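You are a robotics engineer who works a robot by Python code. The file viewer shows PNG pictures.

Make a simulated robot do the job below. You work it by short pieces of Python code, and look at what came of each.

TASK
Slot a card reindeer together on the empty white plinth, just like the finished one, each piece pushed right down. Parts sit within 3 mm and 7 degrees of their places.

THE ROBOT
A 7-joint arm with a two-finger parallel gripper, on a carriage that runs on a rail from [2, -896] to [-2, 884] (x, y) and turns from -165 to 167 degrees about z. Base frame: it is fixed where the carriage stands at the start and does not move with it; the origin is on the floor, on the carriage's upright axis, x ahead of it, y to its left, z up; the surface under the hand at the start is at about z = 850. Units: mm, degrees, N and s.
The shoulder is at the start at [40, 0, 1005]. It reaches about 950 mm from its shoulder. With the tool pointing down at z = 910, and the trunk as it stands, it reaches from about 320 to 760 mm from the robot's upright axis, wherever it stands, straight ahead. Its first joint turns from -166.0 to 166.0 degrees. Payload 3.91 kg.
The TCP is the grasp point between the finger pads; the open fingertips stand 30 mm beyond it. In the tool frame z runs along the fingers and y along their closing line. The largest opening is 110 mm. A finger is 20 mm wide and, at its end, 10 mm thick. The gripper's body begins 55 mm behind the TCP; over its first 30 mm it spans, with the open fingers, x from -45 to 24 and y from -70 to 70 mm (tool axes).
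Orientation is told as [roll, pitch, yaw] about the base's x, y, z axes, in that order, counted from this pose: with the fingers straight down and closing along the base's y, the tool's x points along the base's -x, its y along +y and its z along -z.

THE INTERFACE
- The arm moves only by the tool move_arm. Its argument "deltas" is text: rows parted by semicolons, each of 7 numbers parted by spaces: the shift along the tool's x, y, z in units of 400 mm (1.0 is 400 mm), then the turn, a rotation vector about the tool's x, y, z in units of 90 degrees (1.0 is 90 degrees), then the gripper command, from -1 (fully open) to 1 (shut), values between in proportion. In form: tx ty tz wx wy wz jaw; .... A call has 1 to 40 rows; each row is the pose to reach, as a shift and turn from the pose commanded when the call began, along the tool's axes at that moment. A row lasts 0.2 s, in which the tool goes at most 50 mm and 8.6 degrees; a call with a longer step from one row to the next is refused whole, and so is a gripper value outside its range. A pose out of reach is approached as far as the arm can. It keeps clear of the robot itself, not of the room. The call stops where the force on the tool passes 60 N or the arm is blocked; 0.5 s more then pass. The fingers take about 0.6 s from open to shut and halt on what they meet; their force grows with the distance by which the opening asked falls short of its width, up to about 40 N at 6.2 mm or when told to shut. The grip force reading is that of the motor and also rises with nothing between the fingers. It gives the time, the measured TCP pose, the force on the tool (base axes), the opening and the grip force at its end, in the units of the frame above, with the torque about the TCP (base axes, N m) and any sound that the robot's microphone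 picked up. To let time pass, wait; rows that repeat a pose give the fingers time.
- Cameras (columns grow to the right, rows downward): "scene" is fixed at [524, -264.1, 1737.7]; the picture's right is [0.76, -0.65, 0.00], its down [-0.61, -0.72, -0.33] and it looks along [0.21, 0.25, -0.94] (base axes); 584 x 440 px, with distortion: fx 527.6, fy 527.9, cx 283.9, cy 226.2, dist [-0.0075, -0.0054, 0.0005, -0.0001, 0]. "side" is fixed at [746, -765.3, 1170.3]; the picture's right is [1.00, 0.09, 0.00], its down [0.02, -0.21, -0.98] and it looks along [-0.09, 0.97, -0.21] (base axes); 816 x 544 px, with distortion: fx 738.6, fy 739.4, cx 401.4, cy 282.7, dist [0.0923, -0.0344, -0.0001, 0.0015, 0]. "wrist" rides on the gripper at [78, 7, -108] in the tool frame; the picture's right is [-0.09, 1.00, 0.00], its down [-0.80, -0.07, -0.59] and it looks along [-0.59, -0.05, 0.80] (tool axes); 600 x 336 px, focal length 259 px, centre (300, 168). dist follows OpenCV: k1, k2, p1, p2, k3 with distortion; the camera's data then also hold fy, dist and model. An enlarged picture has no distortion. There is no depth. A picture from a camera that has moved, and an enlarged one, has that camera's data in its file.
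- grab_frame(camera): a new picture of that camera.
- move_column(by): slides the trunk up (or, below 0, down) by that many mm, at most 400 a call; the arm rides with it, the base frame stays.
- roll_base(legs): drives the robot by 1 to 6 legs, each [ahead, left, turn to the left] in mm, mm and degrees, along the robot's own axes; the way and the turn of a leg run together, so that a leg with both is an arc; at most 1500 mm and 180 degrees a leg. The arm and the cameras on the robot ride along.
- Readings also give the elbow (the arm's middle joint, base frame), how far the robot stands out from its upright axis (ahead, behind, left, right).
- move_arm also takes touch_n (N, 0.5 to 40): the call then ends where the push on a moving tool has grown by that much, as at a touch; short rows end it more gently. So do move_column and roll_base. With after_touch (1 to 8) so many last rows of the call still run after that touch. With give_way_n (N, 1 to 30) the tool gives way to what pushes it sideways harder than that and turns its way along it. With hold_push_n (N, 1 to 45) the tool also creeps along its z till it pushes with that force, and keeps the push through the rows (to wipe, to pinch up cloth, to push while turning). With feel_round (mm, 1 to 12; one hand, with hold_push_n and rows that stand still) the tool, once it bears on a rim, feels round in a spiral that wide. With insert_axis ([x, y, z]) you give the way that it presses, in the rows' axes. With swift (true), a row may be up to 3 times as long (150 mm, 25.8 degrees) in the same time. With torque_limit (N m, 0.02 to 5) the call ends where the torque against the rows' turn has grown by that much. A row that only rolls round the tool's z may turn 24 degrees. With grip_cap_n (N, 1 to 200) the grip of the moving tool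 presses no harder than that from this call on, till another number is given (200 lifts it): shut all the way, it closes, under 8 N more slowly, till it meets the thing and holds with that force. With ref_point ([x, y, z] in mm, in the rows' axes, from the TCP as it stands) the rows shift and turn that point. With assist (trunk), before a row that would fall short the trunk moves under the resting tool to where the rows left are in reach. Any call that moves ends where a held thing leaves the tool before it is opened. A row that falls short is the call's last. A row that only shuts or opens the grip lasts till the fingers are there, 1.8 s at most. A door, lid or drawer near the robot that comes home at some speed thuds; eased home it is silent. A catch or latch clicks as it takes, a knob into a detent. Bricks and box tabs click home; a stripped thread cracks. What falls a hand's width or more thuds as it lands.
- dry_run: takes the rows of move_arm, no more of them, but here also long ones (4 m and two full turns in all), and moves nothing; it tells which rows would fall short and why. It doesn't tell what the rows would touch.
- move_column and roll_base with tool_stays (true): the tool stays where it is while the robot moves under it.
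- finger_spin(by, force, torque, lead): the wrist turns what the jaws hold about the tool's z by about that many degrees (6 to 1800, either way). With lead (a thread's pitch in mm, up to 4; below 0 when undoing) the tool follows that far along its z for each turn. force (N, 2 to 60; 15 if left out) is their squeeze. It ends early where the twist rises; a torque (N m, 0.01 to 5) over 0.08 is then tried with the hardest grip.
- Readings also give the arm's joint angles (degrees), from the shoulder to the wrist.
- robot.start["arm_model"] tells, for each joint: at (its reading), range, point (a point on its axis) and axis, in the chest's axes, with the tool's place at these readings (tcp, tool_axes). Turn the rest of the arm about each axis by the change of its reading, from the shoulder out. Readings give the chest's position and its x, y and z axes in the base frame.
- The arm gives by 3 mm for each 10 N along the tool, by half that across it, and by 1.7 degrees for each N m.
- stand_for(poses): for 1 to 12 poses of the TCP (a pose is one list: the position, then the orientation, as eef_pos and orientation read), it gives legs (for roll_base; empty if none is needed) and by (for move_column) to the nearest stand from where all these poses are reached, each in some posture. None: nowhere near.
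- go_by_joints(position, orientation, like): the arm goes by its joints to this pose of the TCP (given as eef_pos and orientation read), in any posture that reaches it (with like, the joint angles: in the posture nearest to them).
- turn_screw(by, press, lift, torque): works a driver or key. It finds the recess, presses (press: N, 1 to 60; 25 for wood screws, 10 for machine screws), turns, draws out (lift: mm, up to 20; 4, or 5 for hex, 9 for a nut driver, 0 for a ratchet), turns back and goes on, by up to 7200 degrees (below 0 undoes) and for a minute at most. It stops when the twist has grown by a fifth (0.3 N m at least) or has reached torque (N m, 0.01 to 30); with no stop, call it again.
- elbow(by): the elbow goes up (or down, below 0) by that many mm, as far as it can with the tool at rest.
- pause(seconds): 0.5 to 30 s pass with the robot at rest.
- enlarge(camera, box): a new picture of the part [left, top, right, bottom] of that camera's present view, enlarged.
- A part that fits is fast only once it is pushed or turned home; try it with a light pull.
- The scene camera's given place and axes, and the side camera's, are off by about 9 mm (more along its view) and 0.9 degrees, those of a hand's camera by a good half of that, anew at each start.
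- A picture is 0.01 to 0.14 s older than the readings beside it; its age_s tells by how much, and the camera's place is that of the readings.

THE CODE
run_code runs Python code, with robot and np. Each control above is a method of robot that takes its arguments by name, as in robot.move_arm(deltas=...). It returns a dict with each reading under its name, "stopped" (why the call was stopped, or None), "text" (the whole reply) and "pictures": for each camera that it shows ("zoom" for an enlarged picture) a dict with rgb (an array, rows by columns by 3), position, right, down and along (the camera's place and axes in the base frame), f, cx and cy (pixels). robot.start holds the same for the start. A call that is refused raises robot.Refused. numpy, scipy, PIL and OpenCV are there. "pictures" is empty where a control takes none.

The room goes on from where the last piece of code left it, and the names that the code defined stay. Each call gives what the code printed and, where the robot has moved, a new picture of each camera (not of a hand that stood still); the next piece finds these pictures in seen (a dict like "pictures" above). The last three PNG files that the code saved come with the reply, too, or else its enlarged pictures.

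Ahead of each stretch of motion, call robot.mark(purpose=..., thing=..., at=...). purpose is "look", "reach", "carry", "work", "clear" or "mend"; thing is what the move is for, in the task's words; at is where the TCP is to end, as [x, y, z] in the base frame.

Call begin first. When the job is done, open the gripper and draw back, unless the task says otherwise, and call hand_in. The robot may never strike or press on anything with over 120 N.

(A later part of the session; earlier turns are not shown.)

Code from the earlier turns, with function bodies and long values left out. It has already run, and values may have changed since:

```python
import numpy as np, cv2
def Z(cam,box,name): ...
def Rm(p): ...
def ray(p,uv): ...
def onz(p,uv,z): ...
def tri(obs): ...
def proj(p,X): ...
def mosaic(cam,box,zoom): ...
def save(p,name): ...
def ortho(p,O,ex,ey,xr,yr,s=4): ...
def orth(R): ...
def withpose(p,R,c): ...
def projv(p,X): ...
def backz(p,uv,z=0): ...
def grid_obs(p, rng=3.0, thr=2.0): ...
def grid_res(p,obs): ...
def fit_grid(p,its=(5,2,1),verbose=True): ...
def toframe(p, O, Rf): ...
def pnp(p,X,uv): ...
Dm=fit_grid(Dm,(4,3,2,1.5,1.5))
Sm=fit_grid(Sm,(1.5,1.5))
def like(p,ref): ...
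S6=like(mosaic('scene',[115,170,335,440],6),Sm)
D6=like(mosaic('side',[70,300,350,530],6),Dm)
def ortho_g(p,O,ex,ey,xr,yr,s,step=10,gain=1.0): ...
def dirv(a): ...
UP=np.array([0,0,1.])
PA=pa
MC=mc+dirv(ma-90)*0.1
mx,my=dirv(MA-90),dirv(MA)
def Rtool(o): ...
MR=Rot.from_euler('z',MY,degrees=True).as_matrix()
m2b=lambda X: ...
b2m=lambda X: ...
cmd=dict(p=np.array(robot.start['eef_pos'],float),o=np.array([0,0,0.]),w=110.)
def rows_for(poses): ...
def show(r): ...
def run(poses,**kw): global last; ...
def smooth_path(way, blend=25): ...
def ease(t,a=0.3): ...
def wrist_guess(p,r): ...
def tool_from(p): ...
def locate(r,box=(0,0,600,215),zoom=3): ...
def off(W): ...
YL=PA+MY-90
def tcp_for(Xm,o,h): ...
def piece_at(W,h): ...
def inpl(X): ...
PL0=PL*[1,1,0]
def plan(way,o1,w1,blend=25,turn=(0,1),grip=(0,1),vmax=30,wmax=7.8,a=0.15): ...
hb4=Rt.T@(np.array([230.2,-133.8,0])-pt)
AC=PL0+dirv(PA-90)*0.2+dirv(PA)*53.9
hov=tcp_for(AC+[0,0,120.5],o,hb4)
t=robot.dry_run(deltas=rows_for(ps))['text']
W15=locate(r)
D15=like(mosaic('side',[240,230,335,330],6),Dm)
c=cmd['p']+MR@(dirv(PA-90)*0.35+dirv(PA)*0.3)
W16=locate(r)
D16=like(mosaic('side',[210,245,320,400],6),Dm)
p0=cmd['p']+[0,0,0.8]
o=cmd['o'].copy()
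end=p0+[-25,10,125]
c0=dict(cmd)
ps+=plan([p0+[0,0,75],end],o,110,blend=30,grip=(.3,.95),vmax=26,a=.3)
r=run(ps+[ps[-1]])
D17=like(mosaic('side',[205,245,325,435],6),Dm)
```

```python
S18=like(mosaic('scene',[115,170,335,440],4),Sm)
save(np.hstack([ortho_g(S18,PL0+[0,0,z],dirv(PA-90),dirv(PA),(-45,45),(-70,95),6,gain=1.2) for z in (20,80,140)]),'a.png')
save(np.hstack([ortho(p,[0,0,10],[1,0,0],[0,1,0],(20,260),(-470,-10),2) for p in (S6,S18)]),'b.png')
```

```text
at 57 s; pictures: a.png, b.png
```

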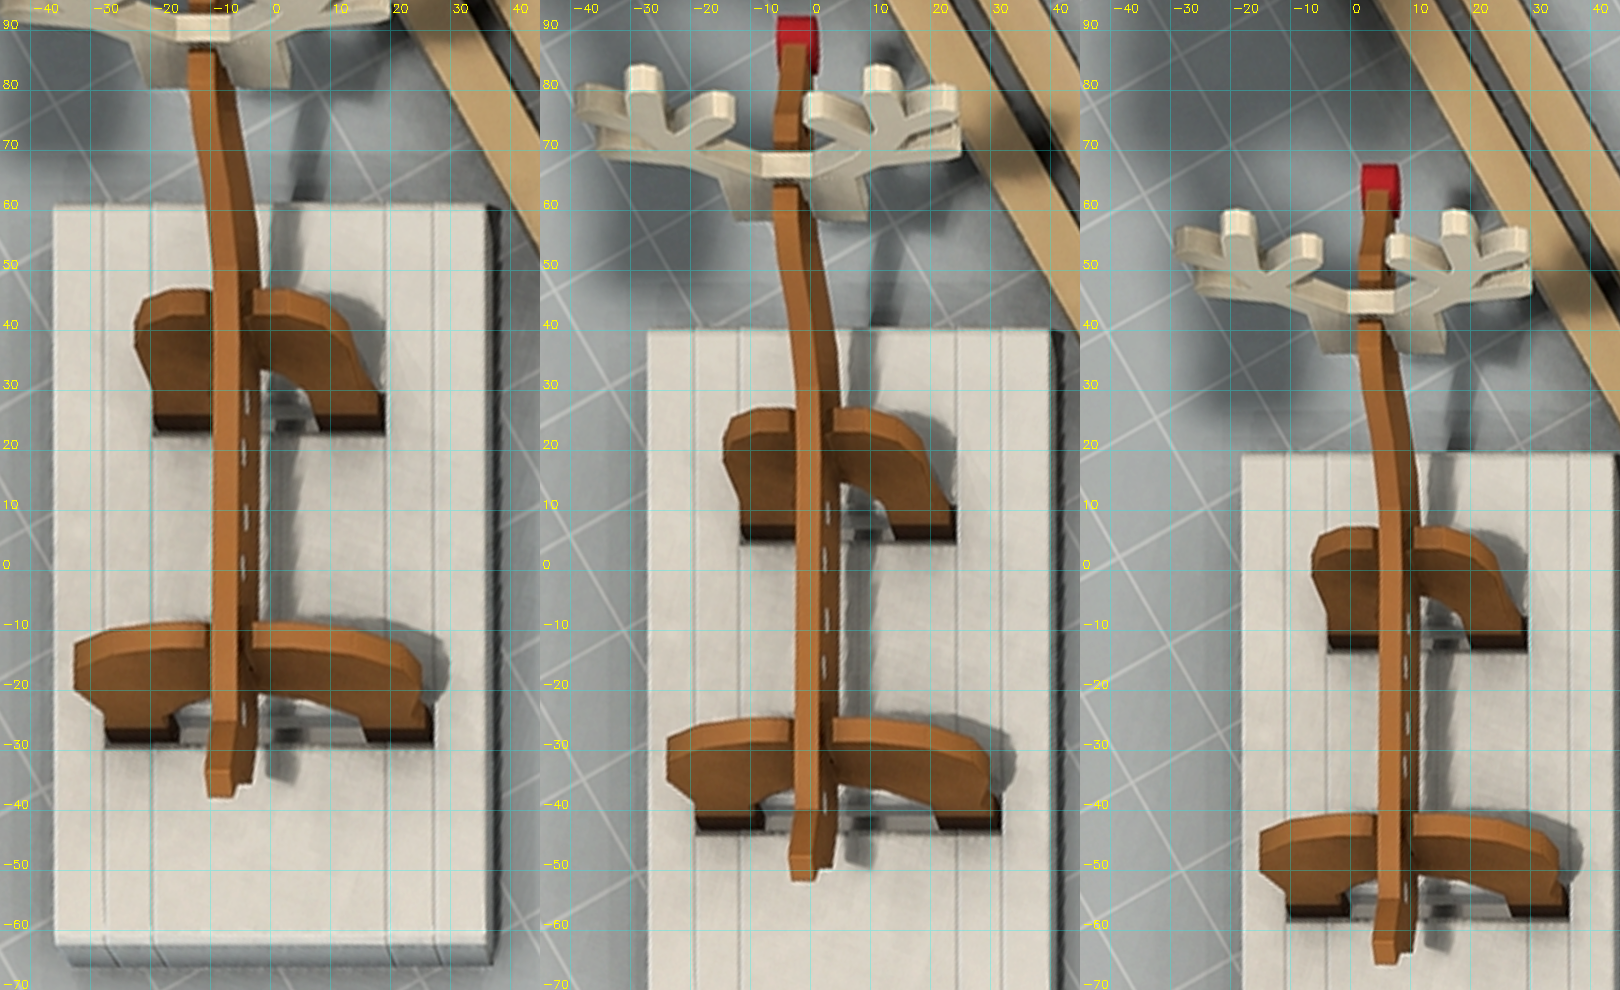

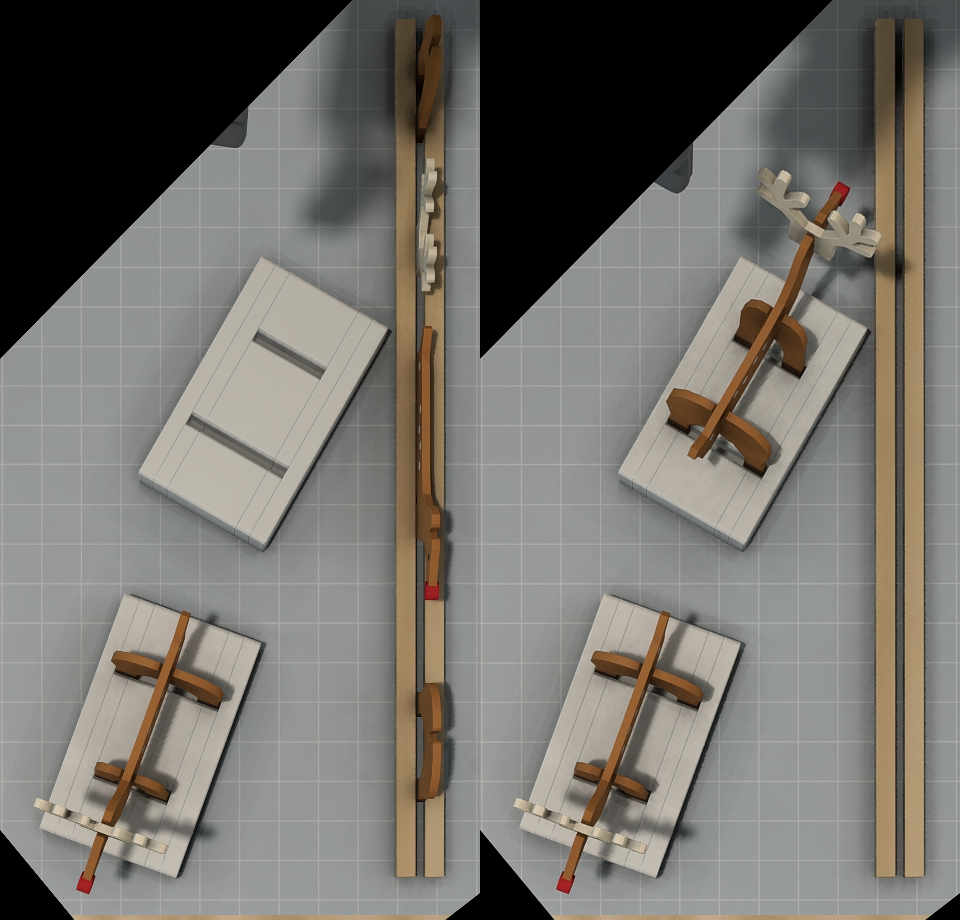

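Request:
hand_in()

```text
Handed in.
```

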